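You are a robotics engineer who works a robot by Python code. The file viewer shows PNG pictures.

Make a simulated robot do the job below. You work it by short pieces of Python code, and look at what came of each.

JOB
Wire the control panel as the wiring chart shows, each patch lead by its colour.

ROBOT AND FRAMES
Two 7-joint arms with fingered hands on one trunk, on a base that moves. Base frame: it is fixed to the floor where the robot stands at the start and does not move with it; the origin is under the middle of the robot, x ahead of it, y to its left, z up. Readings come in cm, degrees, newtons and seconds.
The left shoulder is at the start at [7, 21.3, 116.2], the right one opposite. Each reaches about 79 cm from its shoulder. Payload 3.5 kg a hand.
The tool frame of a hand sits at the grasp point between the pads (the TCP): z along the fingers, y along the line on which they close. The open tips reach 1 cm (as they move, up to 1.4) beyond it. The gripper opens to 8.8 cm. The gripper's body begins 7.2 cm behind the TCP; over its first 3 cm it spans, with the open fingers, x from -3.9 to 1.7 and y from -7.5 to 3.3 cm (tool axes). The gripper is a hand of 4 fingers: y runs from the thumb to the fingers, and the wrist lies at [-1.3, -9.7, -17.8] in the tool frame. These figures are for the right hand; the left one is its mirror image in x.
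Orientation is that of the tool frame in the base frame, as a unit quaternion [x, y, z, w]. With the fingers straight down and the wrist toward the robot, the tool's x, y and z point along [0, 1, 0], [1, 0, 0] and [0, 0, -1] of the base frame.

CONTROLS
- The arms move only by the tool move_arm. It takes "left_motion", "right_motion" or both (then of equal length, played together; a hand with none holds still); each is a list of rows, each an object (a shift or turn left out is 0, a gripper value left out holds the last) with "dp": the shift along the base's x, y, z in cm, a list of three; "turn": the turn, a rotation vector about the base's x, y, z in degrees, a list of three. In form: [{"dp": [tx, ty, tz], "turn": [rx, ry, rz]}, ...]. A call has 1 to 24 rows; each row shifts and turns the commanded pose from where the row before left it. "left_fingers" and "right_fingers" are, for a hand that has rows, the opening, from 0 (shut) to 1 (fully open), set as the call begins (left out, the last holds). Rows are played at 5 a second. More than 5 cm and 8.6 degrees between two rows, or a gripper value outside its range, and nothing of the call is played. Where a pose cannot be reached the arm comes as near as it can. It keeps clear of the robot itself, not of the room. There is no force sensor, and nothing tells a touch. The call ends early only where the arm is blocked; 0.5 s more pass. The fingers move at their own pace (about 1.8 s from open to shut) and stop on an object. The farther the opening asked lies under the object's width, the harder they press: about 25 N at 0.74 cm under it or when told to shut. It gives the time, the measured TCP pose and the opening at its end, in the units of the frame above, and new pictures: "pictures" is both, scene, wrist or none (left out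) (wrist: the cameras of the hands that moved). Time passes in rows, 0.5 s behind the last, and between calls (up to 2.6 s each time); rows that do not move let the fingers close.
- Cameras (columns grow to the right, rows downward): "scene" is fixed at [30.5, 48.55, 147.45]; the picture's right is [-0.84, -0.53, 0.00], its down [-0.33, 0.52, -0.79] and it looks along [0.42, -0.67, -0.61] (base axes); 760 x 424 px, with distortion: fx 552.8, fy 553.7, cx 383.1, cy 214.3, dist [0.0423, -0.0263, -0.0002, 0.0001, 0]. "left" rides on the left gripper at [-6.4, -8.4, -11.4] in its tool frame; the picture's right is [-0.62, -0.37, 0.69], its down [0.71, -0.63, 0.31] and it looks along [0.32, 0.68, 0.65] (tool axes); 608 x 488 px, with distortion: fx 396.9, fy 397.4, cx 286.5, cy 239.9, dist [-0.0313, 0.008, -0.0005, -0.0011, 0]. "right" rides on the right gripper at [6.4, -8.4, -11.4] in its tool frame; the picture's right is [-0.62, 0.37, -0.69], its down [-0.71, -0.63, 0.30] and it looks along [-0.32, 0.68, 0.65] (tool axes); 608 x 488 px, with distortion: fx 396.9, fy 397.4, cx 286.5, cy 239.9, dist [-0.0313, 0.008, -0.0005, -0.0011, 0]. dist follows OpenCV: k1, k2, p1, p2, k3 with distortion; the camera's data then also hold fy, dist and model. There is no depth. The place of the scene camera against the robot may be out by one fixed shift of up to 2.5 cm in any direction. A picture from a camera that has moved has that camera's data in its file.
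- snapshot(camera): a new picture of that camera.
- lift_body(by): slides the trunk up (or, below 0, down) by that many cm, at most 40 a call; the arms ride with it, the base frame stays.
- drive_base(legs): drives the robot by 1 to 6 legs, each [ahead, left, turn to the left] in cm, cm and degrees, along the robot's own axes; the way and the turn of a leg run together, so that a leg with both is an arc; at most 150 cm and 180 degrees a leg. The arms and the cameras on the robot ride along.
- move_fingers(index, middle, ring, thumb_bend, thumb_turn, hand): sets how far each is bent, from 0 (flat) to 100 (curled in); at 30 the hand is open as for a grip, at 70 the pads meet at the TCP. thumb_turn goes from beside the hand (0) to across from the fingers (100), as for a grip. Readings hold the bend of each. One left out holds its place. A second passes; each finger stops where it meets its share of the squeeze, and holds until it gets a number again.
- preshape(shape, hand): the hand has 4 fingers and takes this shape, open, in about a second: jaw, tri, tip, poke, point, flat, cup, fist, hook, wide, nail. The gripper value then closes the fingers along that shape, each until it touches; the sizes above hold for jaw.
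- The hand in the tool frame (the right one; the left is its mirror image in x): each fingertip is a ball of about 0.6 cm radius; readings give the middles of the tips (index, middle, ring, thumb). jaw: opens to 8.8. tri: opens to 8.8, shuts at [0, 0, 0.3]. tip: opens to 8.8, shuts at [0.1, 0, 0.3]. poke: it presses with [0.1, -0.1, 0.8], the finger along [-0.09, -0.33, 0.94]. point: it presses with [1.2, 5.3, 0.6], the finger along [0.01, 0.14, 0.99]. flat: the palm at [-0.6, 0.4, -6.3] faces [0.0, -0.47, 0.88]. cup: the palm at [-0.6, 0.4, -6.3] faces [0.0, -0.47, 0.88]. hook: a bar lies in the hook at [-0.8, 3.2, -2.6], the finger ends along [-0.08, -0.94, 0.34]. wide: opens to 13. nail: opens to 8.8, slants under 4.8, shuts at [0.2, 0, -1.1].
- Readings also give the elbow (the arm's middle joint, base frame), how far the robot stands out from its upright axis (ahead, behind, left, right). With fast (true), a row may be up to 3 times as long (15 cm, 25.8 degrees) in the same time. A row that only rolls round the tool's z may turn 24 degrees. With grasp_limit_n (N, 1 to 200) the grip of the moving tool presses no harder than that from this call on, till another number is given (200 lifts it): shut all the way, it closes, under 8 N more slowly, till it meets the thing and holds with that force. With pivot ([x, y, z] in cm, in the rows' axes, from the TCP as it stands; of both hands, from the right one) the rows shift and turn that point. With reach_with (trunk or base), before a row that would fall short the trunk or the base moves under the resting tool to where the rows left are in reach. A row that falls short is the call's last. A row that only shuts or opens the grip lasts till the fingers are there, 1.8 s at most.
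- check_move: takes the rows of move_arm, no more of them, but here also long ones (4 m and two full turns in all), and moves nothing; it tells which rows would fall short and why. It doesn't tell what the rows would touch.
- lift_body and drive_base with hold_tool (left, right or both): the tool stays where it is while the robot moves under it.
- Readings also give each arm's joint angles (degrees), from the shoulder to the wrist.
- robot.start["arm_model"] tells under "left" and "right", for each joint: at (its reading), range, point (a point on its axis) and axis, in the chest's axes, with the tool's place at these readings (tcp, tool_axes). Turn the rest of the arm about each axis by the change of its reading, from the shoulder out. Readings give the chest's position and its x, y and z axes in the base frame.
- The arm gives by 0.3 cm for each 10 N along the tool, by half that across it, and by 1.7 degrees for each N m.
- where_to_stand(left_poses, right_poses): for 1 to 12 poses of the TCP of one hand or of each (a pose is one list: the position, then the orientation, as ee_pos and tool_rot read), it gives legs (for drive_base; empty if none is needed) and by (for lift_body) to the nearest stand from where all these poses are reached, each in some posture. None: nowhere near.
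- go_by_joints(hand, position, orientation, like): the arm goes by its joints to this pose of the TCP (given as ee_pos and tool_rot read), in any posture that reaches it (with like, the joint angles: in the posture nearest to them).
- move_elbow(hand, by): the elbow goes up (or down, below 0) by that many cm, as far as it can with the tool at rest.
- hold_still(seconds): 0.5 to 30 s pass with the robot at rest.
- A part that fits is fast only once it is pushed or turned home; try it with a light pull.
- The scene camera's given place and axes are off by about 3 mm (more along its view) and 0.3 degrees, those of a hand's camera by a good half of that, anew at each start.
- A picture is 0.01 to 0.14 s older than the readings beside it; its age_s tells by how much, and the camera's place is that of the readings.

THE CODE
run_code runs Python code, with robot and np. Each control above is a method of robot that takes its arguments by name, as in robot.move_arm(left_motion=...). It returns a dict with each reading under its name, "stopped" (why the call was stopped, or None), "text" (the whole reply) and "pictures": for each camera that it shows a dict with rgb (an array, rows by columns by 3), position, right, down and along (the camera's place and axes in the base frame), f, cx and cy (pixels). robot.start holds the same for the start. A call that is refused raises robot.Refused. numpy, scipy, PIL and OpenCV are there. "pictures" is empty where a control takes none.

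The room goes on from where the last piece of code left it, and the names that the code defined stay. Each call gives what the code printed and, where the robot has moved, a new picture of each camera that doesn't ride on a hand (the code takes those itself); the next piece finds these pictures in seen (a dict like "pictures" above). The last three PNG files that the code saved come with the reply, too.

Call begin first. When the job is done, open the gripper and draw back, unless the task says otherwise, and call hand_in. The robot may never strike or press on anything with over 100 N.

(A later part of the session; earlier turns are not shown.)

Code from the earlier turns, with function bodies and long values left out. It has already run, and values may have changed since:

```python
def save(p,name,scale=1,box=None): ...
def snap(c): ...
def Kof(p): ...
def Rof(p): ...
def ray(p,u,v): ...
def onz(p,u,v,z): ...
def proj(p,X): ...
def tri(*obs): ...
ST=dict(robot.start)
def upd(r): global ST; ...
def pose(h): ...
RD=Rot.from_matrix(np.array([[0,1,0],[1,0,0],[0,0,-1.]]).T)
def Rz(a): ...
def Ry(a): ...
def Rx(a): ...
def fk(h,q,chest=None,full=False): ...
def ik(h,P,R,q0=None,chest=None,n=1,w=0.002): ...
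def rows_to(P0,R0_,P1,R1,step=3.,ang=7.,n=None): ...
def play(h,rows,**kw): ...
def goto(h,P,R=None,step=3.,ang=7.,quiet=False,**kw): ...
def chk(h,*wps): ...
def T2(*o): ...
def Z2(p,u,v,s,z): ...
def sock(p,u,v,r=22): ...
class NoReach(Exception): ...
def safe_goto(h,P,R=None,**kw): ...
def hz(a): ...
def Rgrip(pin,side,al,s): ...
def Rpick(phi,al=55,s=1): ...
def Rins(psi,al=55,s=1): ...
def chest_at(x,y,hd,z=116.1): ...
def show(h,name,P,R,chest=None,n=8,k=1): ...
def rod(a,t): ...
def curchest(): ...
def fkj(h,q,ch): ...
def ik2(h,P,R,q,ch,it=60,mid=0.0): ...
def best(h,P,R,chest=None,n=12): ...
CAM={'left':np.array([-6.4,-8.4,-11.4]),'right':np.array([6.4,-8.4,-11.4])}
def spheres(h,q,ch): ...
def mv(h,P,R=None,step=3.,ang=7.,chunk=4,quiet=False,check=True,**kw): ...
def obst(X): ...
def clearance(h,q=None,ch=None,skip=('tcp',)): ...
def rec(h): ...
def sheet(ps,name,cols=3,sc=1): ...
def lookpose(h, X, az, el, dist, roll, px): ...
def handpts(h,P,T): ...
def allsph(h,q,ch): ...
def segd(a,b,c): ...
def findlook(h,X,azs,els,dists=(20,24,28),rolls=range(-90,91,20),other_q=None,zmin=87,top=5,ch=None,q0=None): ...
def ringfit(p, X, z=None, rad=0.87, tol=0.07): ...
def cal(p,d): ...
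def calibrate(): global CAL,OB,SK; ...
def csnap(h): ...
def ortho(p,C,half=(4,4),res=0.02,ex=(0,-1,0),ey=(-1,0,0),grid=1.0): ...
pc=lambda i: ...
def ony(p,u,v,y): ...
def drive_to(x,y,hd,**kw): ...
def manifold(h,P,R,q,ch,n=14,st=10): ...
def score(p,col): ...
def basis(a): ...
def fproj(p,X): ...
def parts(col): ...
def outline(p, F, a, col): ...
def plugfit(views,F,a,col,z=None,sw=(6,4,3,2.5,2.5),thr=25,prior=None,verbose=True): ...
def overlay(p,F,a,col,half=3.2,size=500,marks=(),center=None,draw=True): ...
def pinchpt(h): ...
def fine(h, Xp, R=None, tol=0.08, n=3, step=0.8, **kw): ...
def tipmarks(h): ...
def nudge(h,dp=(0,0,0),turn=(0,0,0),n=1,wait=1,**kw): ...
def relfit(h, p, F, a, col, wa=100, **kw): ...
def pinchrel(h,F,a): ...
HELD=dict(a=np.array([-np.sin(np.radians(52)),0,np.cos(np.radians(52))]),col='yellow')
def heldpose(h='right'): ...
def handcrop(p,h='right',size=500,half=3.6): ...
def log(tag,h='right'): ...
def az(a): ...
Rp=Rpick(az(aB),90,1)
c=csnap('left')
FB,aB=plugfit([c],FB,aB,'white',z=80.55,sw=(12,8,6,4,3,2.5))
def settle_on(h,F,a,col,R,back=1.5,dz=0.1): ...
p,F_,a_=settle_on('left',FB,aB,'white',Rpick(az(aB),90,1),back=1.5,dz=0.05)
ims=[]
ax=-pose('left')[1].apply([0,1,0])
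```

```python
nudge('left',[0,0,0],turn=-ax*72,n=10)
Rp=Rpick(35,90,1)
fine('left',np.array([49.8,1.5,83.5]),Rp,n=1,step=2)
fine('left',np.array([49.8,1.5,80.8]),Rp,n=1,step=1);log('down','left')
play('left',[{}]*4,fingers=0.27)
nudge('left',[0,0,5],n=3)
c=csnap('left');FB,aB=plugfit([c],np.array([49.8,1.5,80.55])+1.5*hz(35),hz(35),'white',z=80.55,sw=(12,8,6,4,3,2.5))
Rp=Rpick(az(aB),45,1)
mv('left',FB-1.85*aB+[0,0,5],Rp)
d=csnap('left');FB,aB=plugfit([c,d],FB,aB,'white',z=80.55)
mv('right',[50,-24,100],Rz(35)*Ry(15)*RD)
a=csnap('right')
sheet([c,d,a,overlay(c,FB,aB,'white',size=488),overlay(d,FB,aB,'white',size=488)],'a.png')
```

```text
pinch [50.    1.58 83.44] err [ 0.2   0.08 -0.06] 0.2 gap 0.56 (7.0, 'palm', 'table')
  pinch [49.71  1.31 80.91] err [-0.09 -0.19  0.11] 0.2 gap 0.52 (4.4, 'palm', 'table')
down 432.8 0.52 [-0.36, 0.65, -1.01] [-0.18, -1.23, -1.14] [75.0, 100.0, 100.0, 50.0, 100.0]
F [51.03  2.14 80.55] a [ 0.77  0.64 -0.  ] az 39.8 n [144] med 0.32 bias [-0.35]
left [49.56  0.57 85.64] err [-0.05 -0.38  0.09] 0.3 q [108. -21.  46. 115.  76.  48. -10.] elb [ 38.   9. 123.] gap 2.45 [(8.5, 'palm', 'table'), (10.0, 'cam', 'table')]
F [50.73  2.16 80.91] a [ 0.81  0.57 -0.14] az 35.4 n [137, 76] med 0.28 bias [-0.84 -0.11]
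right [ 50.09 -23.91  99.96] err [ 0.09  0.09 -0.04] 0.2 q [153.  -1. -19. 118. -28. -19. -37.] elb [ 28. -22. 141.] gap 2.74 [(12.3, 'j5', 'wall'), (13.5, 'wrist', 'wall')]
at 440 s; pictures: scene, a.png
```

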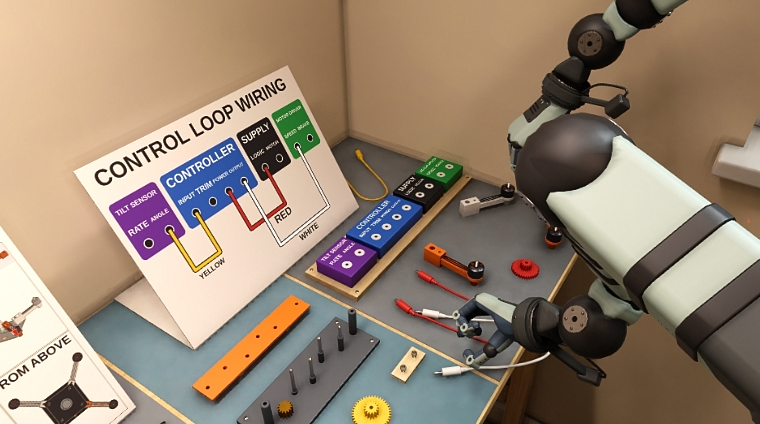

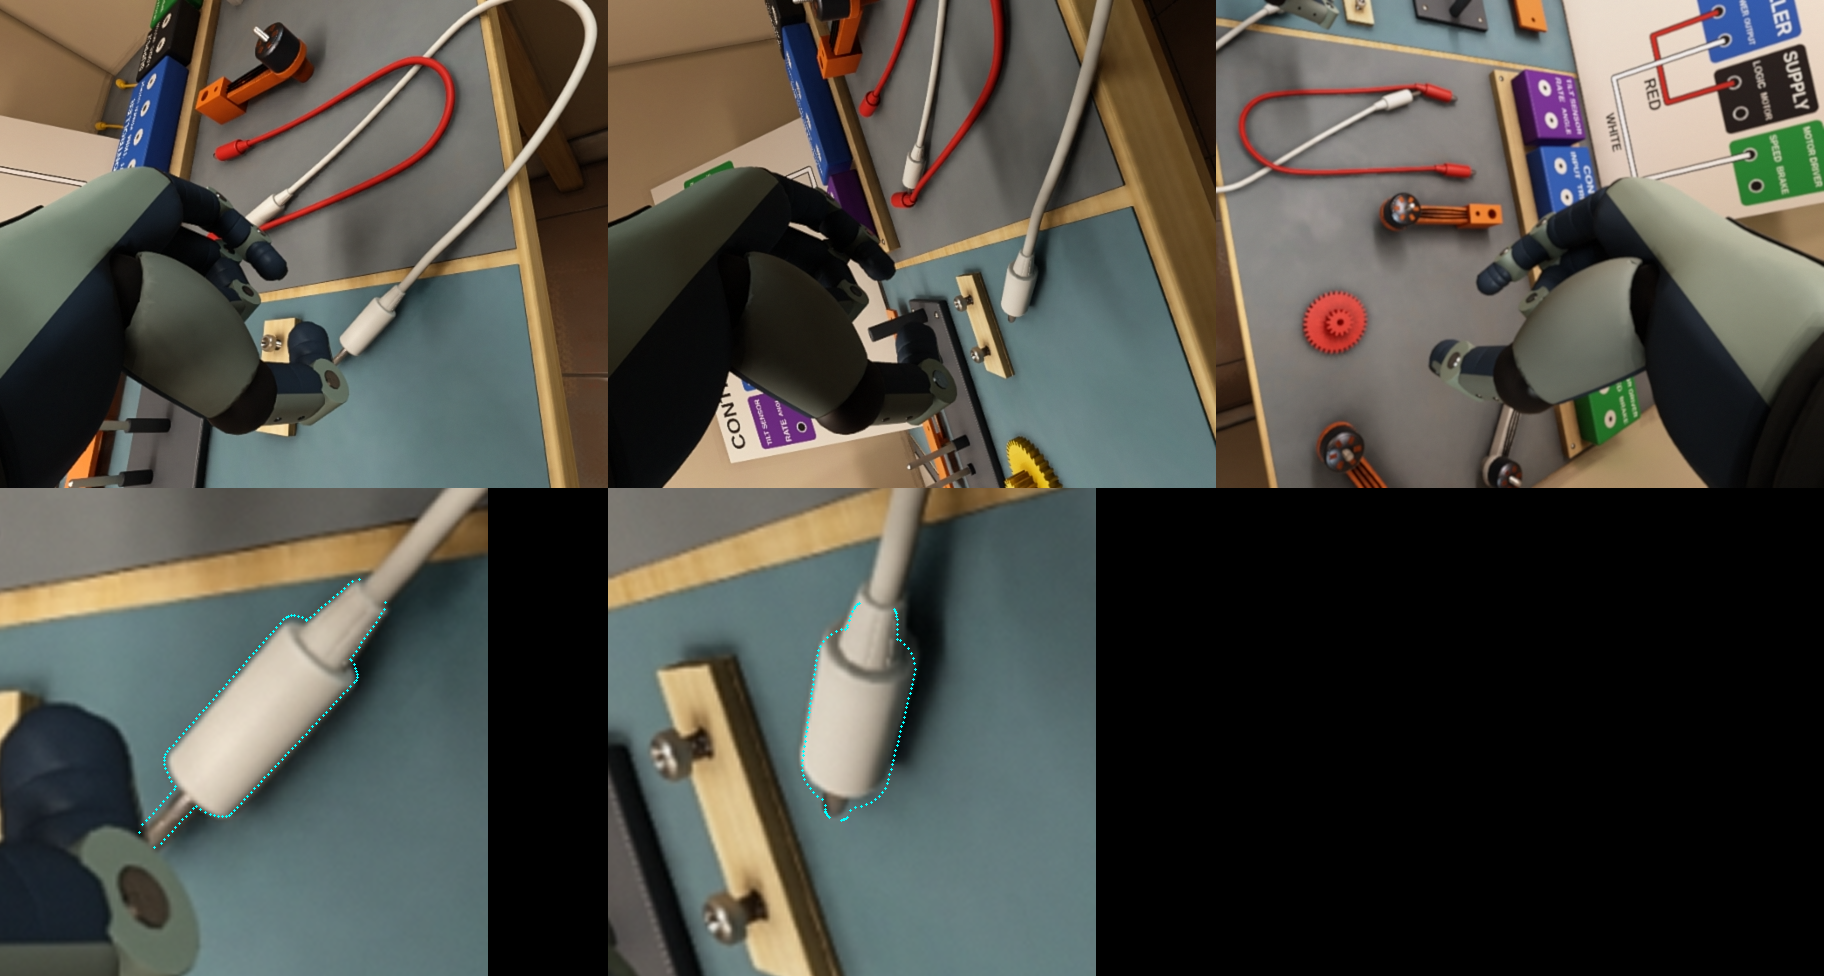

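```python
FB,aB=plugfit([c,d],FB,aB,'white')
Rp=Rpick(az(aB),45,1)
p,F_,a_=settle_on('left',FB,aB,'white',Rp,back=1.8,dz=-0.1)
ims=[handcrop(p,'left',size=400)]
play('left',[{}],fingers=0.0,grasp_limit_n=5);upd(robot.hold_still(seconds=1.5));log('shut','left')
nudge('left',[0,0,1.6],n=2);log('lift','left')
sheet(ims+[overlay(p,F_,a_,'white',size=400,marks=tipmarks('left'))],'a.png',cols=4)
```

```text
F [50.74  2.13 80.88] a [ 0.82  0.56 -0.16] az 34.2 n [138, 76] med 0.30 bias [-0.79 -0.11]
  pinch [49.31  1.3  83.71] err [0.04 0.18 0.04] 0.4 gap 2.45 (6.0, 'palm', 'table')
  pinch [49.22  1.4  81.87] err [-0.05  0.28 -0.11] 0.4 gap 2.45 (4.1, 'palm', 'table')
pinch: behind face 1.72, left 0.47, above axis 0.82
pinch: behind face 1.85, left 0.08, above axis -0.12
shut 446.7 0.62 [-0.33, 0.68, -0.99] [-0.19, -1.27, -1.13] [75.0, 99.0, 100.0, 50.0, 100.0]
lift 447.5 0.62 [-0.33, 0.68, -0.99] [-0.19, -1.27, -1.13] [75.0, 99.0, 100.0, 50.0, 100.0]
at 448 s; pictures: scene, a.png
```

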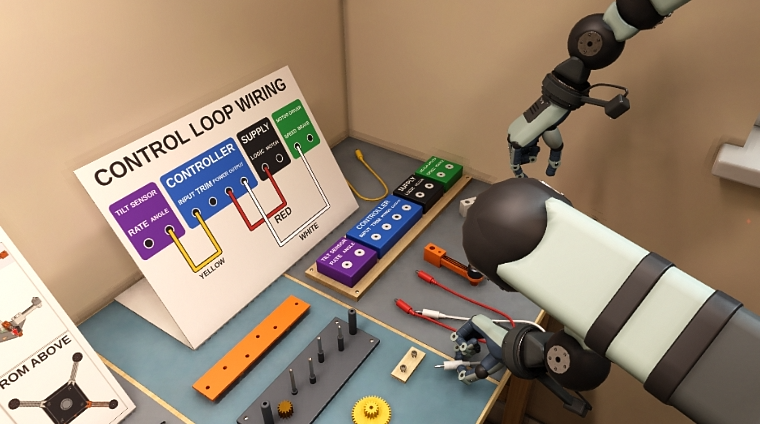

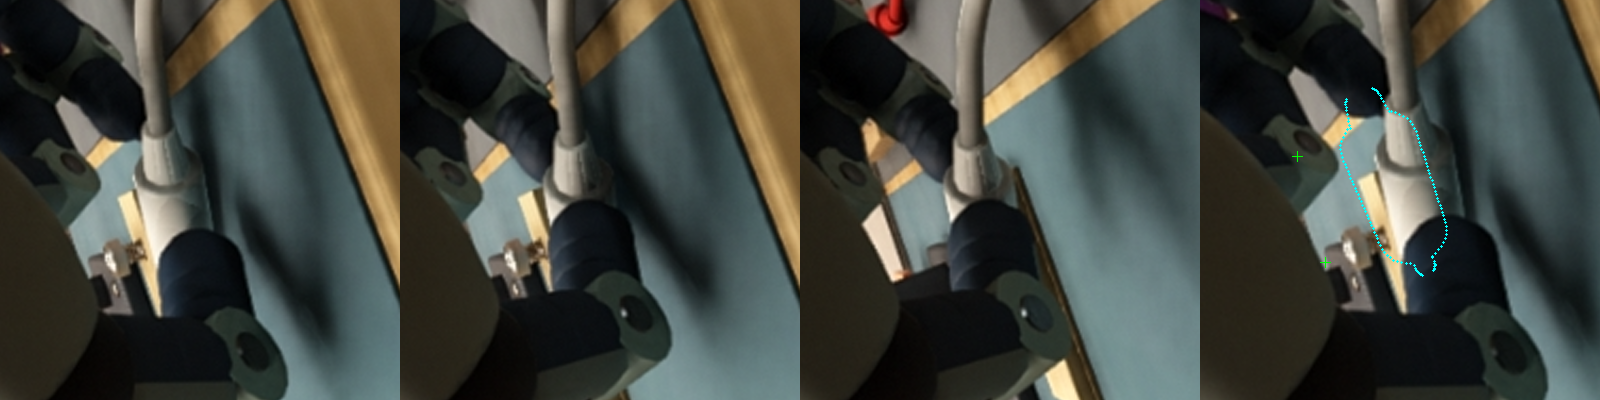

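```python
ims=[]
play('left',[{}]*2,fingers=0.0,grasp_limit_n=8)
nudge('left',[2,0,6],n=4);log('up','left')
for k in range(5):
    ax=-pose('left')[1].apply([0,1,0])
    nudge('left',[0,0,0],turn=ax*17,n=3);nudge('left',turn=[0,0,12],n=2);log('pitch','left')
    print(pose('left')[1].apply([0,0,1]),clearance('left'),ST['left_joint angles'])
    if ST['left_finger_gap']<0.3: break
sheet(ims,'a.png',cols=3)
a=csnap('right');save(a,'b.png',1.5)
```

```text
up 449.6 0.41 [-0.33, 0.68, -0.99] [-0.19, -1.27, -1.13] [74.0, 100.0, 100.0, 50.0, 100.0]
pitch 452.2 0.41 [-0.33, 0.68, -0.99] [-0.07, -1.31, -1.14] [74.0, 100.0, 100.0, 50.0, 100.0]
[ 0.32  0.35 -0.88] [(12.2, 'palm', 'table'), (13.2, 'cam', 'table')] [110.6, 1.2, 55.3, 115.1, 58.5, 39.4, -31.6]
pitch 454.5 0.41 [-0.33, 0.68, -0.99] [-0.25, -1.3, -1.18] [74.0, 100.0, 100.0, 50.0, 100.0]
[ 0.1   0.16 -0.98] [(12.8, 'palm', 'table'), (15.4, 'cam', 'table')] [109.1, 11.2, 58.4, 114.0, 51.7, 31.8, -27.3]
pitch 456.4 0.41 [-0.33, 0.68, -0.99] [-0.25, -1.3, -1.18] [74.0, 100.0, 100.0, 50.0, 100.0]
[-0.03 -0.09 -1.  ] [(12.5, 'palm', 'table'), (16.8, 'cuff', 'table')] [106.2, 20.6, 59.7, 114.9, 43.9, 29.5, -20.8]
pitch 458.5 0.0 [-0.36, 0.16, -1.12] [-0.21, -0.68, -1.23] [77.0, 100.0, 100.0, 51.0, 100.0]
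[-0.05 -0.38 -0.92] [(11.6, 'palm', 'table'), (15.5, 'cuff', 'table')] [99.6, 30.7, 61.6, 117.3, 33.3, 33.4, -17.0]
at 458 s; pictures: scene, a.png, b.png
```

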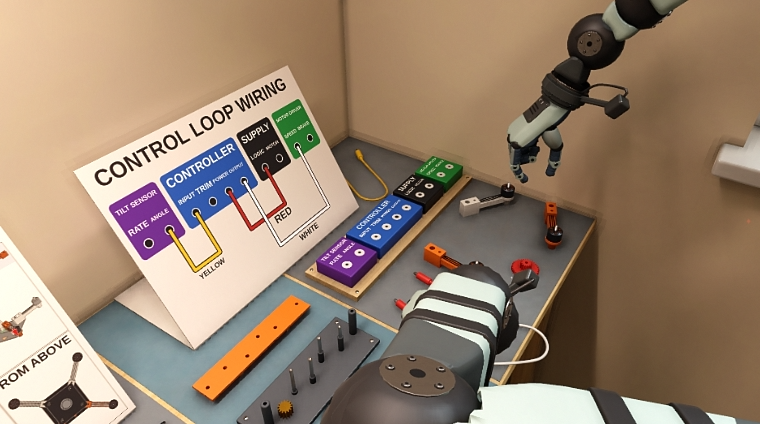

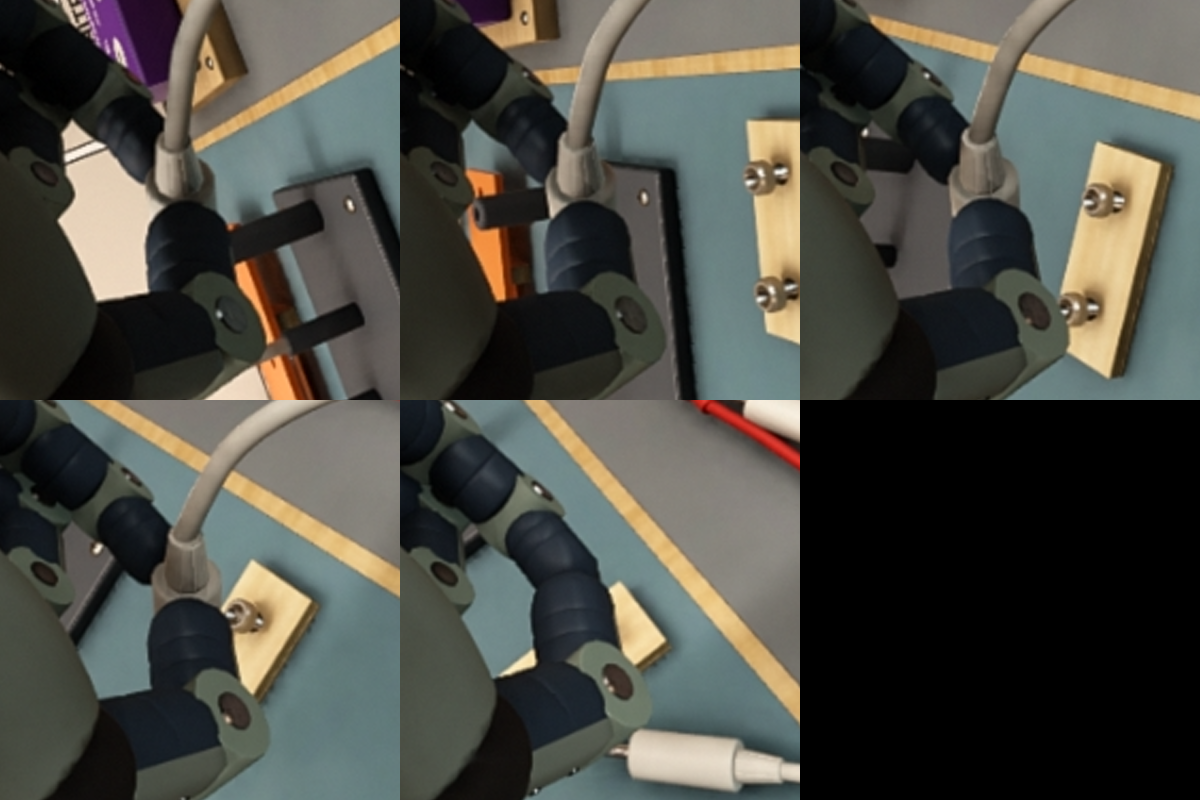

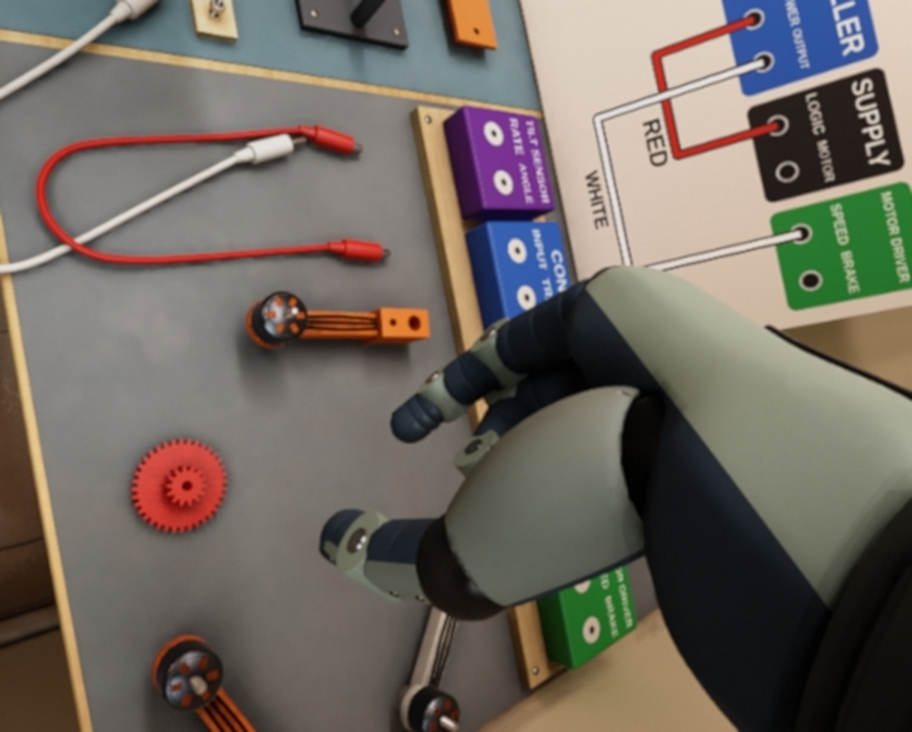

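```python
play('left',[{}]*2,fingers=0.27)
mv('left',[50,6,97],Rz(-15)*Ry(25)*RD)
c=csnap('left')
mv('left',[42,2,97],Rz(-15)*Ry(25)*RD)
d=csnap('left')
sheet([ortho(p,[50,-5,80.2],half=(14,16),res=0.04,grid=2) for p in (c,d)],'a.png')
mv('left',[52,16,102],Ry(15)*RD)
```

```text
left [49.84  5.94 96.88] err [-0.16 -0.06 -0.12] 0.4 q [120.  18.  66. 104.  64. -13. -19.] elb [ 38.  28. 130.] gap 2.34 [(16.9, 'elbow', 'scenecam'), (21.3, 'palm', 'table')]
left [42.    1.9  97.11] err [ 0.   -0.1   0.11] 0.2 q [122.  14.  73. 118.  67. -11.  -0.] elb [ 37.  25. 131.] gap 2.34 [(18.1, 'elbow', 'scenecam'), (21.5, 'palm', 'table')]
left [ 52.31  16.16 102.07] err [0.31 0.16 0.07] 0.4 q [131.  35.  62. 113.  68.  -8. -15.] elb [ 33.  36. 132.] gap 2.34 [(8.8, 'elbow', 'scenecam'), (18.8, 'fore', 'scenecam')]
at 466 s; pictures: scene, a.png
```

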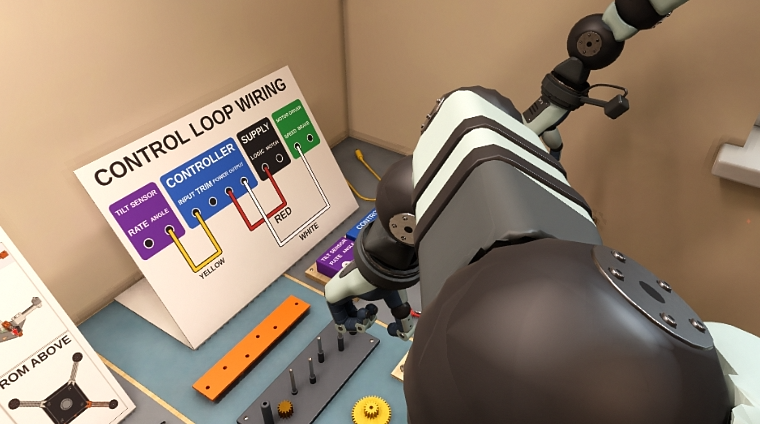

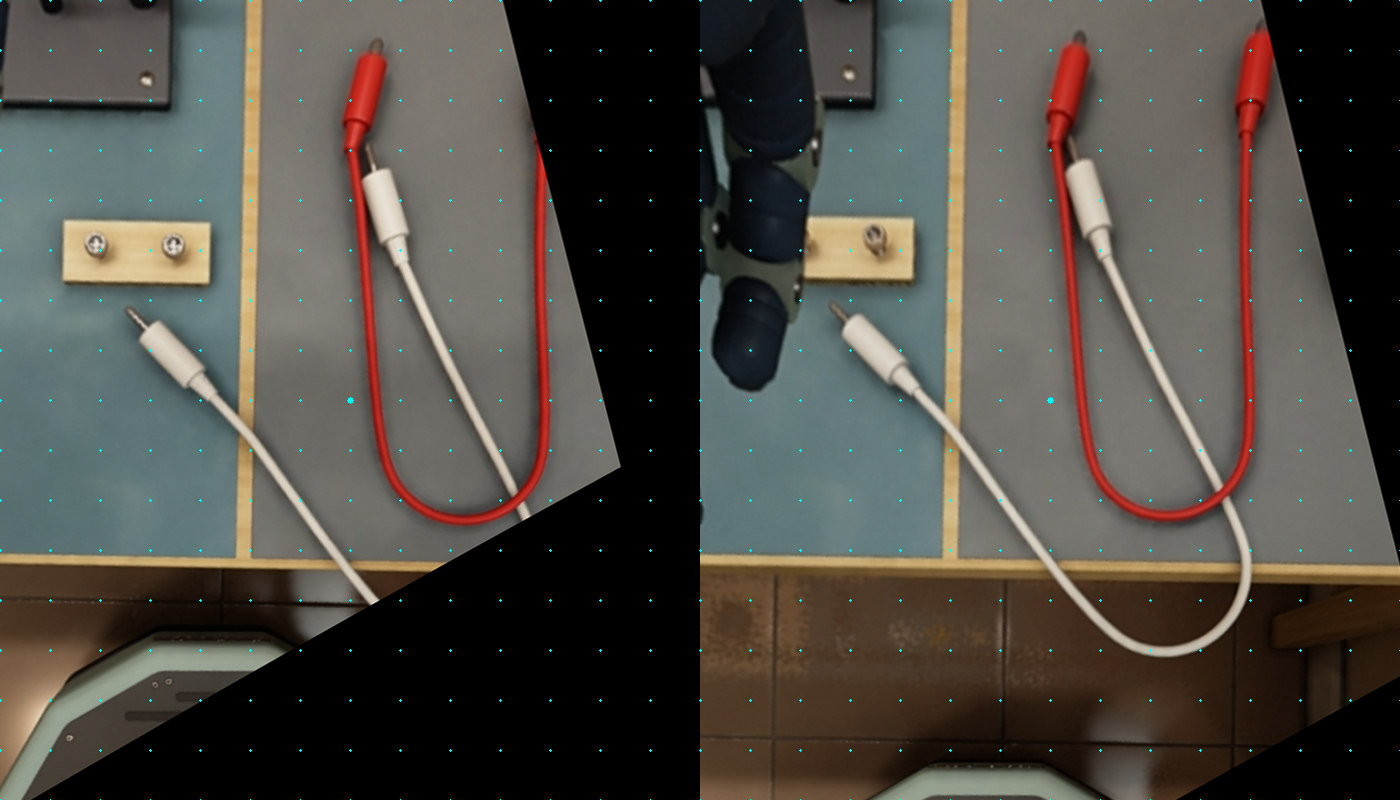

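```python
upd(robot.preshape(shape='nail',hand='right'));play('right',[{}]*6,fingers=0.27)
mv('right',[54,-26,103],Rz(35)*Ry(5)*RD)
drive_to(28,4,0)
mv('right',[81,-27,99],Rz(30)*Ry(12)*RD)
a=csnap('right')
mv('right',[83,-29,97],Rpick(-45,65,-1))
a2=csnap('right')
sheet([a,a2],'b.png')
sheet([ortho(p,[90,-35,80.3],half=(14,14),res=0.035,grid=2) for p in (a,a2)],'a.png')
```

```text
right [ 54.08 -26.23 102.94] err [ 0.08 -0.23 -0.06] 0.6 q [153.   7. -22. 111. -32. -20. -41.] elb [ 28. -26. 141.] gap 2.37 [(7.7, 'j5', 'wall'), (9.3, 'wrist', 'wall')]
base [28.51, 4.22, -0.3] [(18.1, 'palm', 'chart'), (20.1, 'elbow', 'scenecam')] [(11.6, 'j5', 'wall'), (13.2, 'wrist', 'wall')]
right [ 80.99 -26.83  99.35] err [-0.01  0.17  0.35] 0.1 q [142.  10. -22.  97. -28. -25. -36.] elb [ 55. -24. 137.] gap 2.37 [(9.5, 'j5', 'wall'), (10.4, 'wrist', 'wall')]
right [ 82.95 -28.99  96.75] err [-0.05  0.01 -0.25] 0.1 q [140.  11. -27. 109. -36.   6. -70.] elb [ 56. -24. 137.] gap 2.37 [(8.3, 'j5', 'wall'), (9.9, 'wrist', 'wall')]
at 477 s; pictures: scene, b.png, a.png
```

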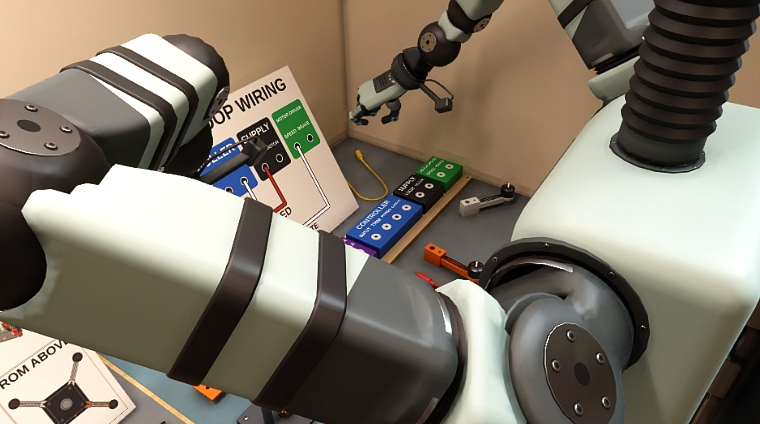

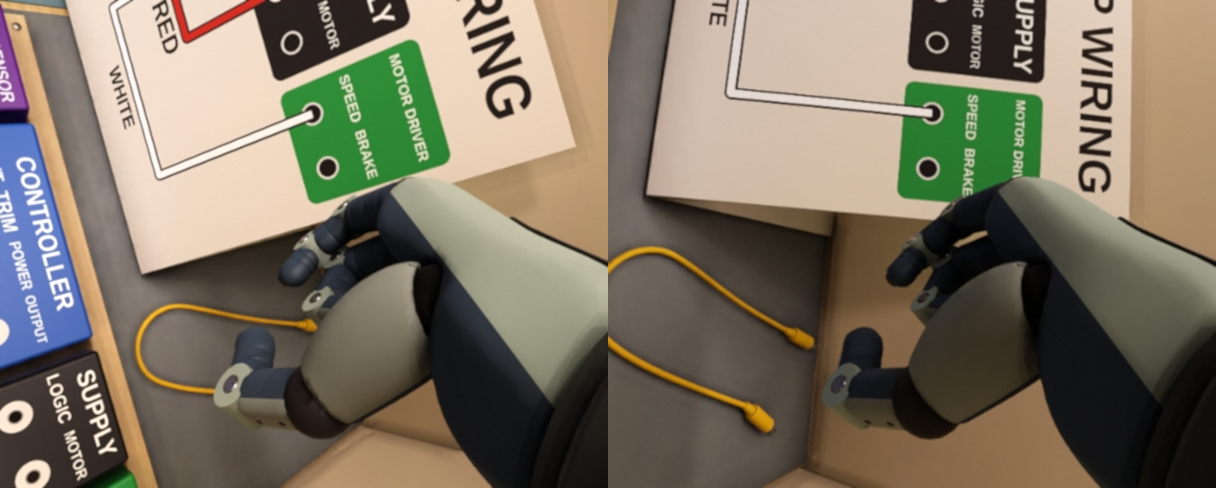

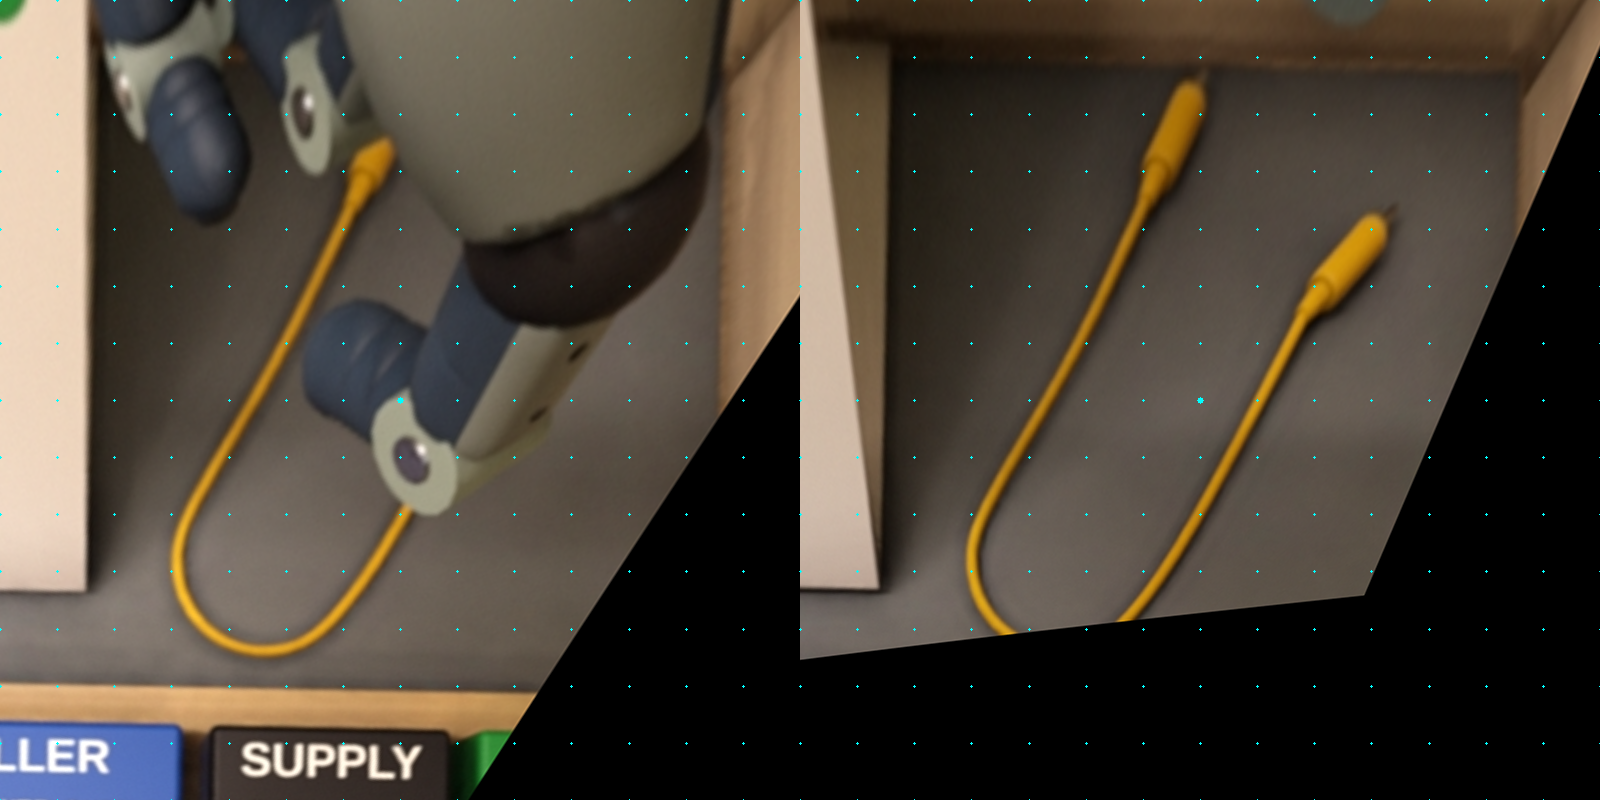

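```python
Fy2,ay2=plugfit([a2],[95.6,-41,80.55],hz(-41),'yellow',z=80.55,sw=(10,8,6,4,3,2.5))
Fy1,ay1=plugfit([a2],[100.2,-34.6,80.55],hz(-25),'yellow',z=80.55,sw=(10,8,6,4,3,2.5))
ch=curchest()
for phi,al in [(az(ay2),53),(az(ay2)-10,53)]:
    R=Rpick(phi,al,-1);Pp=Fy2-1.7*ay2-R.apply([0.2,-0.1,-1.1])
    m,q,pts=best('right',Pp,R,ch)[0];print(phi,'cam',Pp+R.apply(CAM['right']))
    for k,qq,pts in manifold('right',Pp,R,q,ch,n=5,st=20)[::2]: print(k,qq.round(0),pts[3].round(0),pts[4].round(1),pts[5].round(1),clearance('right',qq,ch,skip=('tcp','cam')))
sheet([overlay(a2,Fy2,ay2,'yellow'),overlay(a2,Fy1,ay1,'yellow')],'a.png')
```

```text
F [ 95.45 -40.79  80.55] a [ 0.76 -0.65 -0.  ] az -40.8 n [79] med 0.18 bias [-0.19]
F [ 99.99 -34.49  80.55] a [ 0.91 -0.41 -0.  ] az -24.5 n [76] med 0.12 bias [-0.16]
-40.7865959245385 cam [ 80.3  -38.68  85.04]
-5 [ 84.  18. -42.  39. -45.  20. -42.] [ 63. -28. 111.] [ 77.5 -41.5 101. ] [ 81.2 -41.2  94.8] [(-0.3, 'j5', 'wall'), (0.0, 'wrist', 'wall')]
-3 [ 88.  26. -16.  42. -38.   5. -66.] [ 62. -31. 112.] [ 76.1 -42.2  99.8] [ 81.2 -41.2  94.8] [(-1.0, 'j5', 'wall'), (0.0, 'wrist', 'wall')]
-1 [ 89.  35.  10.  47. -26.  -6. -89.] [ 60. -34. 113.] [ 75.3 -41.8  98.9] [ 81.2 -41.2  94.8] [(-0.6, 'j5', 'wall'), (0.0, 'wrist', 'wall')]
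2 [  82.   46.   51.   50.   -2.  -11. -122.] [ 57. -37. 111.] [ 75.3 -40.9  98.9] [ 81.2 -41.2  94.8] [(0.0, 'wrist', 'wall'), (0.3, 'j5', 'wall')]
4 [  71.   49.   80.   49.   13.  -10. -142.] [ 56. -38. 109.] [ 75.6 -40.9  99.3] [ 81.2 -41.2  94.8] [(0.0, 'wrist', 'wall'), (0.3, 'j5', 'wall')]
-50.7865959245385 cam [ 80.69 -36.29  85.04]
-5 [ 88.  12. -40.  50. -35.  21. -37.] [ 64. -25. 113.] [ 77.6 -38.2 101. ] [ 81.1 -38.9  94.8] [(2.3, 'wrist', 'wall'), (2.9, 'cuff', 'wall')]
-3 [ 93.  23. -15.  52. -28.  10. -61.] [ 63. -29. 115.] [ 76.4 -39.1 100.3] [ 81.1 -38.9  94.8] [(2.1, 'j5', 'wall'), (2.3, 'wrist', 'wall')]
-1 [ 93.  34.  11.  55. -16.   3. -85.] [ 60. -33. 115.] [ 75.8 -39.1  99.6] [ 81.1 -38.9  94.8] [(2.1, 'j5', 'wall'), (2.3, 'wrist', 'wall')]
2 [  83.   47.   54.   56.    4.    0. -118.] [ 57. -37. 112.] [ 75.6 -39.   99.4] [ 81.1 -38.9  94.8] [(2.0, 'elbow', 'wall'), (2.1, 'fore', 'wall')]
4 [  70.   50.   84.   55.   15.    3. -137.] [ 55. -38. 109.] [ 75.6 -39.3  99.4] [ 81.1 -38.9  94.8] [(1.1, 'elbow', 'wall'), (1.5, 'fore', 'wall')]
at 477 s; pictures: a.png
```

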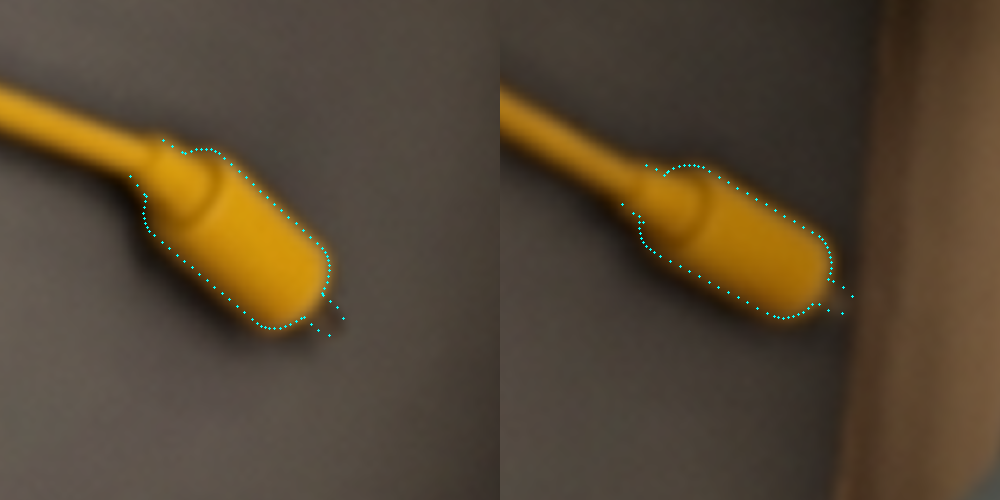

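```python
Rp=Rpick(-54,56,-1);G=Fy2-1.65*ay2
mv('right',[89,-35,91],Rp,chunk=1,step=2.5)
a1=csnap('right')
mv('right',G+[0,0.6,4]-Rp.apply([0.2,-0.1,-1.1]),Rp,chunk=1,step=1.5)
a3=csnap('right')
Fy2,ay2=plugfit([a2,a1,a3],Fy2,ay2,'yellow',z=80.55)
print(ST['stands out'],ST['robot x, y, heading'])
sheet([a3,overlay(a3,Fy2,ay2,'yellow',size=488)],'a.png')
```

```text
right [ 88.93 -35.02  91.11] err [-0.07 -0.02  0.11] 0.6 q [124.  13. -23.  93. -27.  17. -64.] elb [ 60. -25. 130.] gap 2.37 [(6.8, 'palm', 'chart'), (7.1, 'j5', 'wall')]
right [ 94.71 -39.96  83.77] err [-0.03 -0.28  0.02] 0.5 q [102.  21. -18.  61. -26.   8. -57.] elb [ 63. -28. 119.] gap 2.37 [(2.9, 'j5', 'wall'), (3.0, 'wrist', 'wall')]
F [ 95.53 -40.94  80.54] a [ 0.76 -0.65  0.  ] az -40.8 n [81, 83, 94] med 0.30 bias [-0.39  0.05  0.43]
[69.8, 26.5, 43.3, 46.8] [28.52, 4.23, -0.3]
at 487 s; pictures: scene, a.png
```

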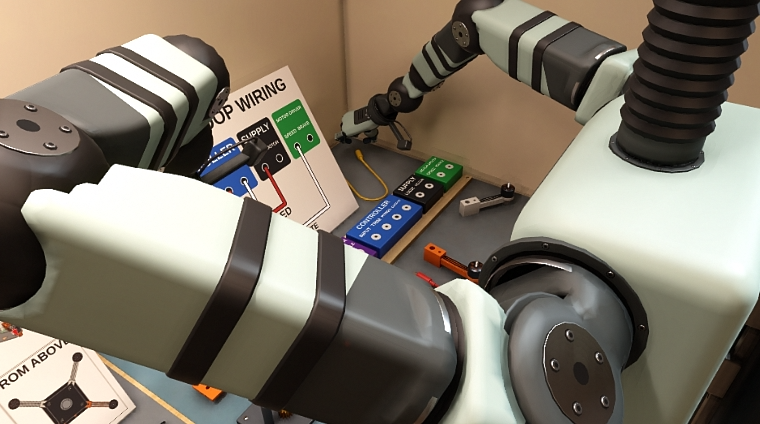

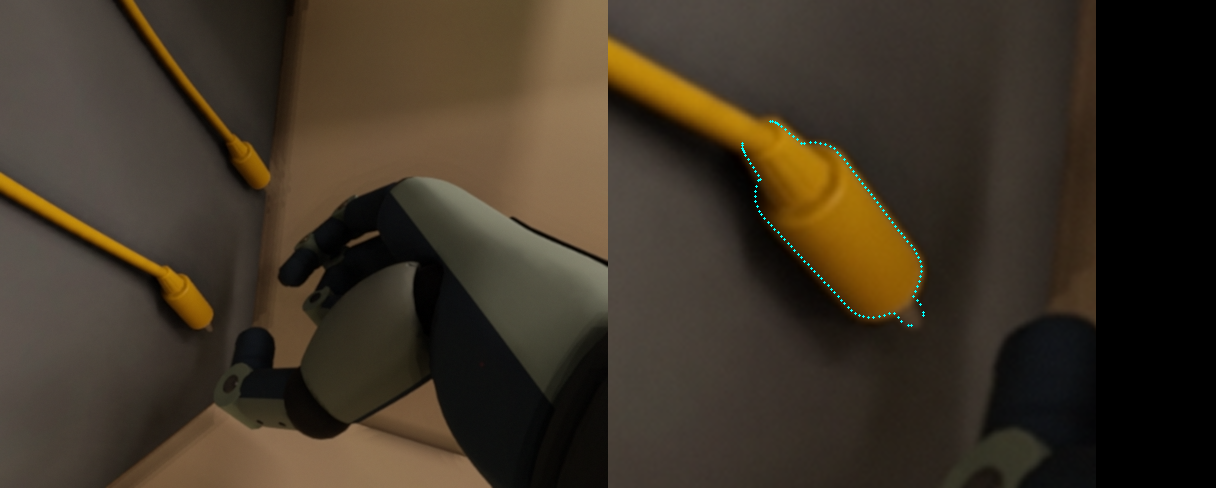

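```python
p,F_,a_=settle_on('right',Fy2,ay2,'yellow',Rp,back=1.65,dz=0.0)
print(ST['stands out'],ST['right_fingertips'])
ims=[overlay(p,F_,a_,'yellow',size=400,marks=tipmarks('right')),handcrop(p,size=400)]
sheet(ims,'a.png',cols=4,sc=1.5)
```

```text
pinch [ 94.39 -39.71  82.94] err [ 0.11  0.16 -0.1 ] 0.4 gap 2.37 (2.0, 'cam', 'panel')
  pinch [ 94.1  -39.69  81.18] err [-0.19  0.17 -0.16] 0.3 gap 2.37 (0.7, 'cam', 'panel')
pinch: behind face 1.92, left 0.02, above axis 0.63
pinch: behind face 1.37, left 0.29, above axis 0.28
[70.0, 26.5, 43.3, 47.3] [[0.2, 1.77, -1.11], [-0.74, -0.2, -3.91], [-2.13, -0.7, -4.58], [0.21, -1.87, -1.19]]
at 491 s; pictures: scene, a.png
```

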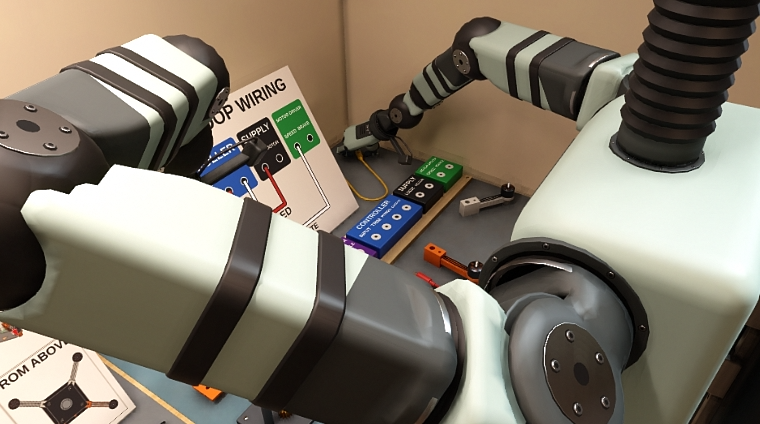

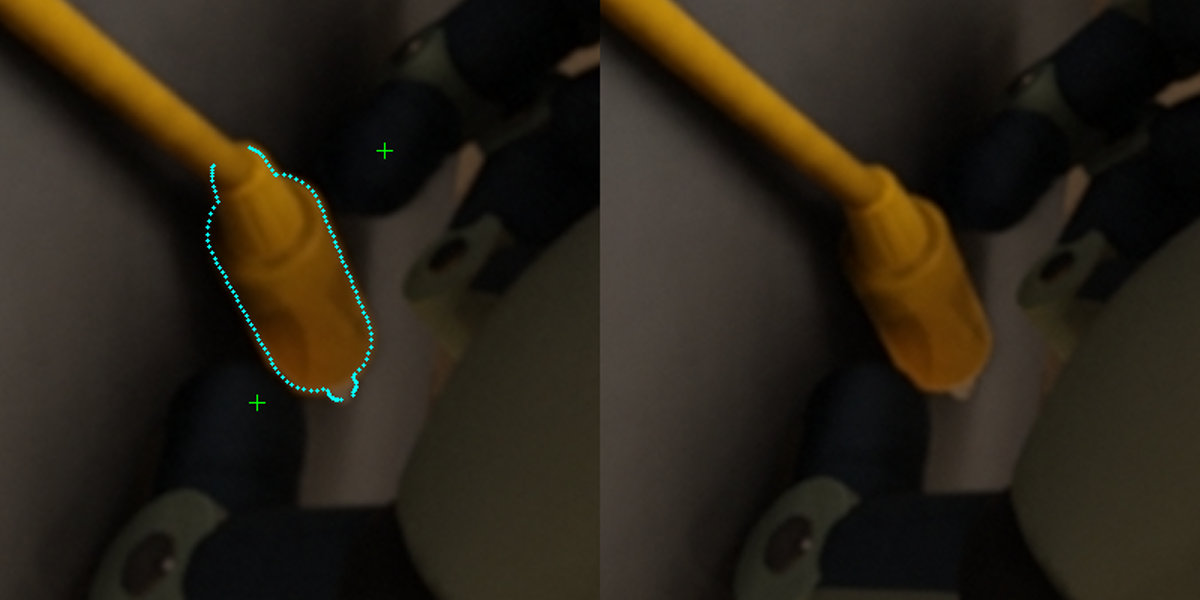

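```python
def rf(p,F,a,col,**kw):
    d=F-p['position'];d/=np.linalg.norm(d)
    return plugfit([p],F,a,col,prior=lambda Fn,an:np.r_[20*((Fn-F)@d),30*(an-a),300*(an[2]-a[2])],sw=(8,6,4,3,2.5),verbose=False)
print(pose('right')[1].apply([0,0,1]))
nudge('right',[0,0,-0.15]);p=csnap('right');F_,a_=rf(p,Fy2,ay2,'yellow');pinchrel('right',F_,a_);print(ST['right_fingertips'],pose('right')[1].apply([0,0,1]))
ims=[handcrop(p,size=400)]
play('right',[{}],fingers=0.0,grasp_limit_n=5);upd(robot.hold_still(seconds=1.5));log('shut')
nudge('right',[0,0,0.8],n=1);log('lift')
play('right',[{}]*3,fingers=0.0,grasp_limit_n=10);log('10N')
sheet(ims,'a.png',cols=4)
```

```text
[ 0.33 -0.46 -0.82]
pinch: behind face 1.34, left 0.23, above axis 0.26
[[0.2, 1.77, -1.11], [-0.74, -0.2, -3.91], [-2.13, -0.7, -4.58], [0.07, -1.93, -1.19]] [ 0.33 -0.46 -0.82]
shut 493.9 0.86 [0.26, 0.87, -1.08] [0.27, -1.17, -1.2] [74.0, 100.0, 100.0, 50.0, 100.0]
lift 494.8 0.75 [0.34, 0.96, -1.0] [0.27, -1.17, -1.2] [74.0, 98.0, 100.0, 50.0, 100.0]
10N 495.5 0.74 [0.34, 0.96, -1.0] [0.18, -1.22, -1.08] [74.0, 98.0, 100.0, 50.0, 100.0]
at 496 s; pictures: scene, a.png
```

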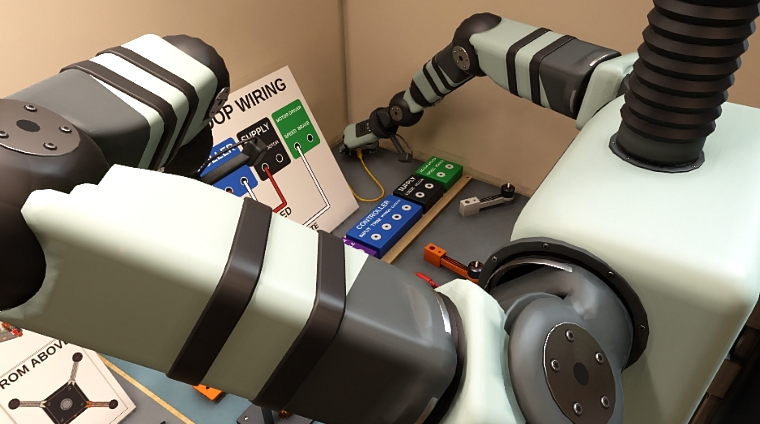

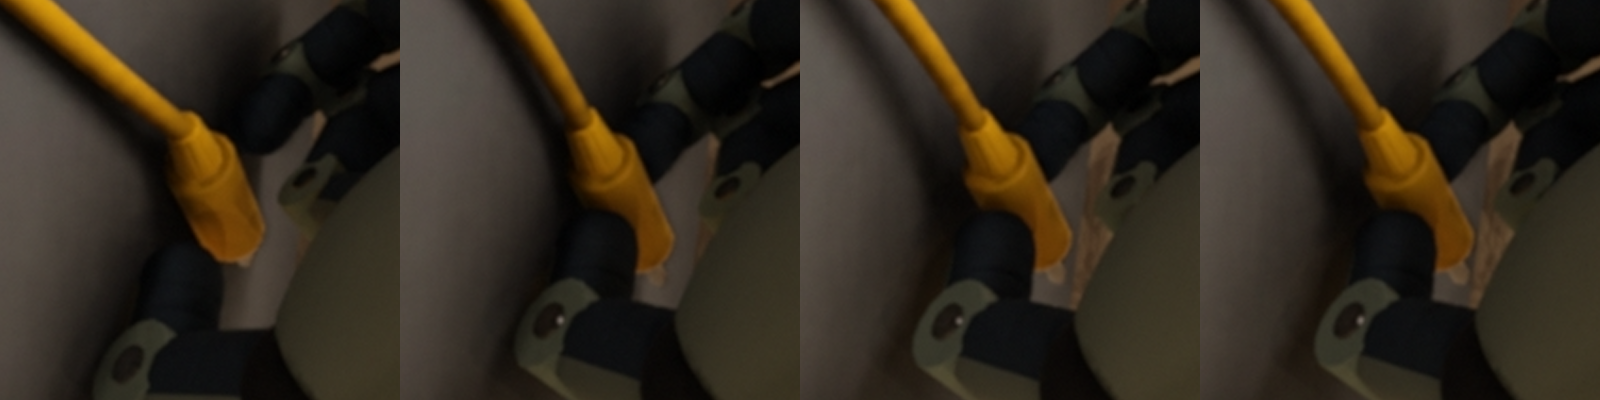

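```python
def inhand(h,col,p=None,al=None,back=None,verbose=True):
    p=p or csnap(h);P,R=pose(h);s=-1 if h=='right' else 1;X=pinchpt(h)
    if al is not None:
        a0=np.array([s*np.sin(np.radians(al)),0,np.cos(np.radians(al))]);F0=R.inv().apply(X-P)+back*a0
    else: F0,a0=HELD['F'],HELD['a']
    Y=R.apply([0,1,0])
    F,a=plugfit([p],P+R.apply(F0),R.apply(a0),col,prior=lambda Fn,an:np.r_[20*((Fn-1.6*an-X)@Y),15*(an@Y)],sw=(6,5,4,3,2.5,2.5),verbose=False,thr=18)
    at=R.inv().apply(a);w=X-F;n=np.cross(Y,a)*s
    HELD.update(F=R.inv().apply(F-P),a=at,col=col)
    if verbose: print('in hand: alpha %.0f yaw %.0f back %.2f off %.2f gap %.2f'%(np.degrees(np.arctan2(s*at[0],at[2])),np.degrees(np.arcsin(at[1])),-w@a,w@n,ST[h+'_finger_gap']))
    return overlay(p,F,a,col,size=400,half=3.6,center=p['position']+Rof(p)@[-0.8 if h=='right' else 0.8,2.2,15.2])
ims=[inhand('right','yellow',al=72,back=1.6)]
for dp in [(-1,1.5,4),(-2,2,4),(-2.5,2,4),(-3,2,3.5),(-2.5,1.5,3)]:
    nudge('right',dp,n=4);ims.append(inhand('right','yellow'));print(pinchpt('right'),clearance('right'))
    if ST['right_finger_gap']<0.3: break
sheet(ims,'a.png',cols=3);save(csnap('right'),'b.png',1.5)
```

```text
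in hand: alpha 63 yaw 9 back 1.42 off 0.08 gap 0.74
in hand: alpha 69 yaw 5 back 1.51 off -0.15 gap 0.73
[ 93.67 -38.55  85.16] [(3.7, 'j5', 'wall'), (3.8, 'cam', 'panel')]
in hand: alpha 70 yaw 4 back 1.79 off -0.15 gap 0.73
[ 91.35 -36.55  89.23] [(5.5, 'j5', 'wall'), (5.8, 'wrist', 'wall')]
in hand: alpha 75 yaw 3 back 1.78 off 0.11 gap 0.73
[ 88.89 -34.31  93.37] [(6.8, 'palm', 'chart'), (7.6, 'j5', 'wall')]
in hand: alpha 84 yaw -2 back 1.65 off 0.18 gap 0.74
[ 85.87 -32.49  96.82] [(8.8, 'palm', 'chart'), (9.4, 'j5', 'wall')]
in hand: alpha 75 yaw 2 back 1.56 off -0.07 gap 0.73
[ 83.4  -31.02  99.68] [(10.8, 'j5', 'wall'), (11.3, 'wrist', 'wall')]
at 503 s; pictures: scene, a.png, b.png
```

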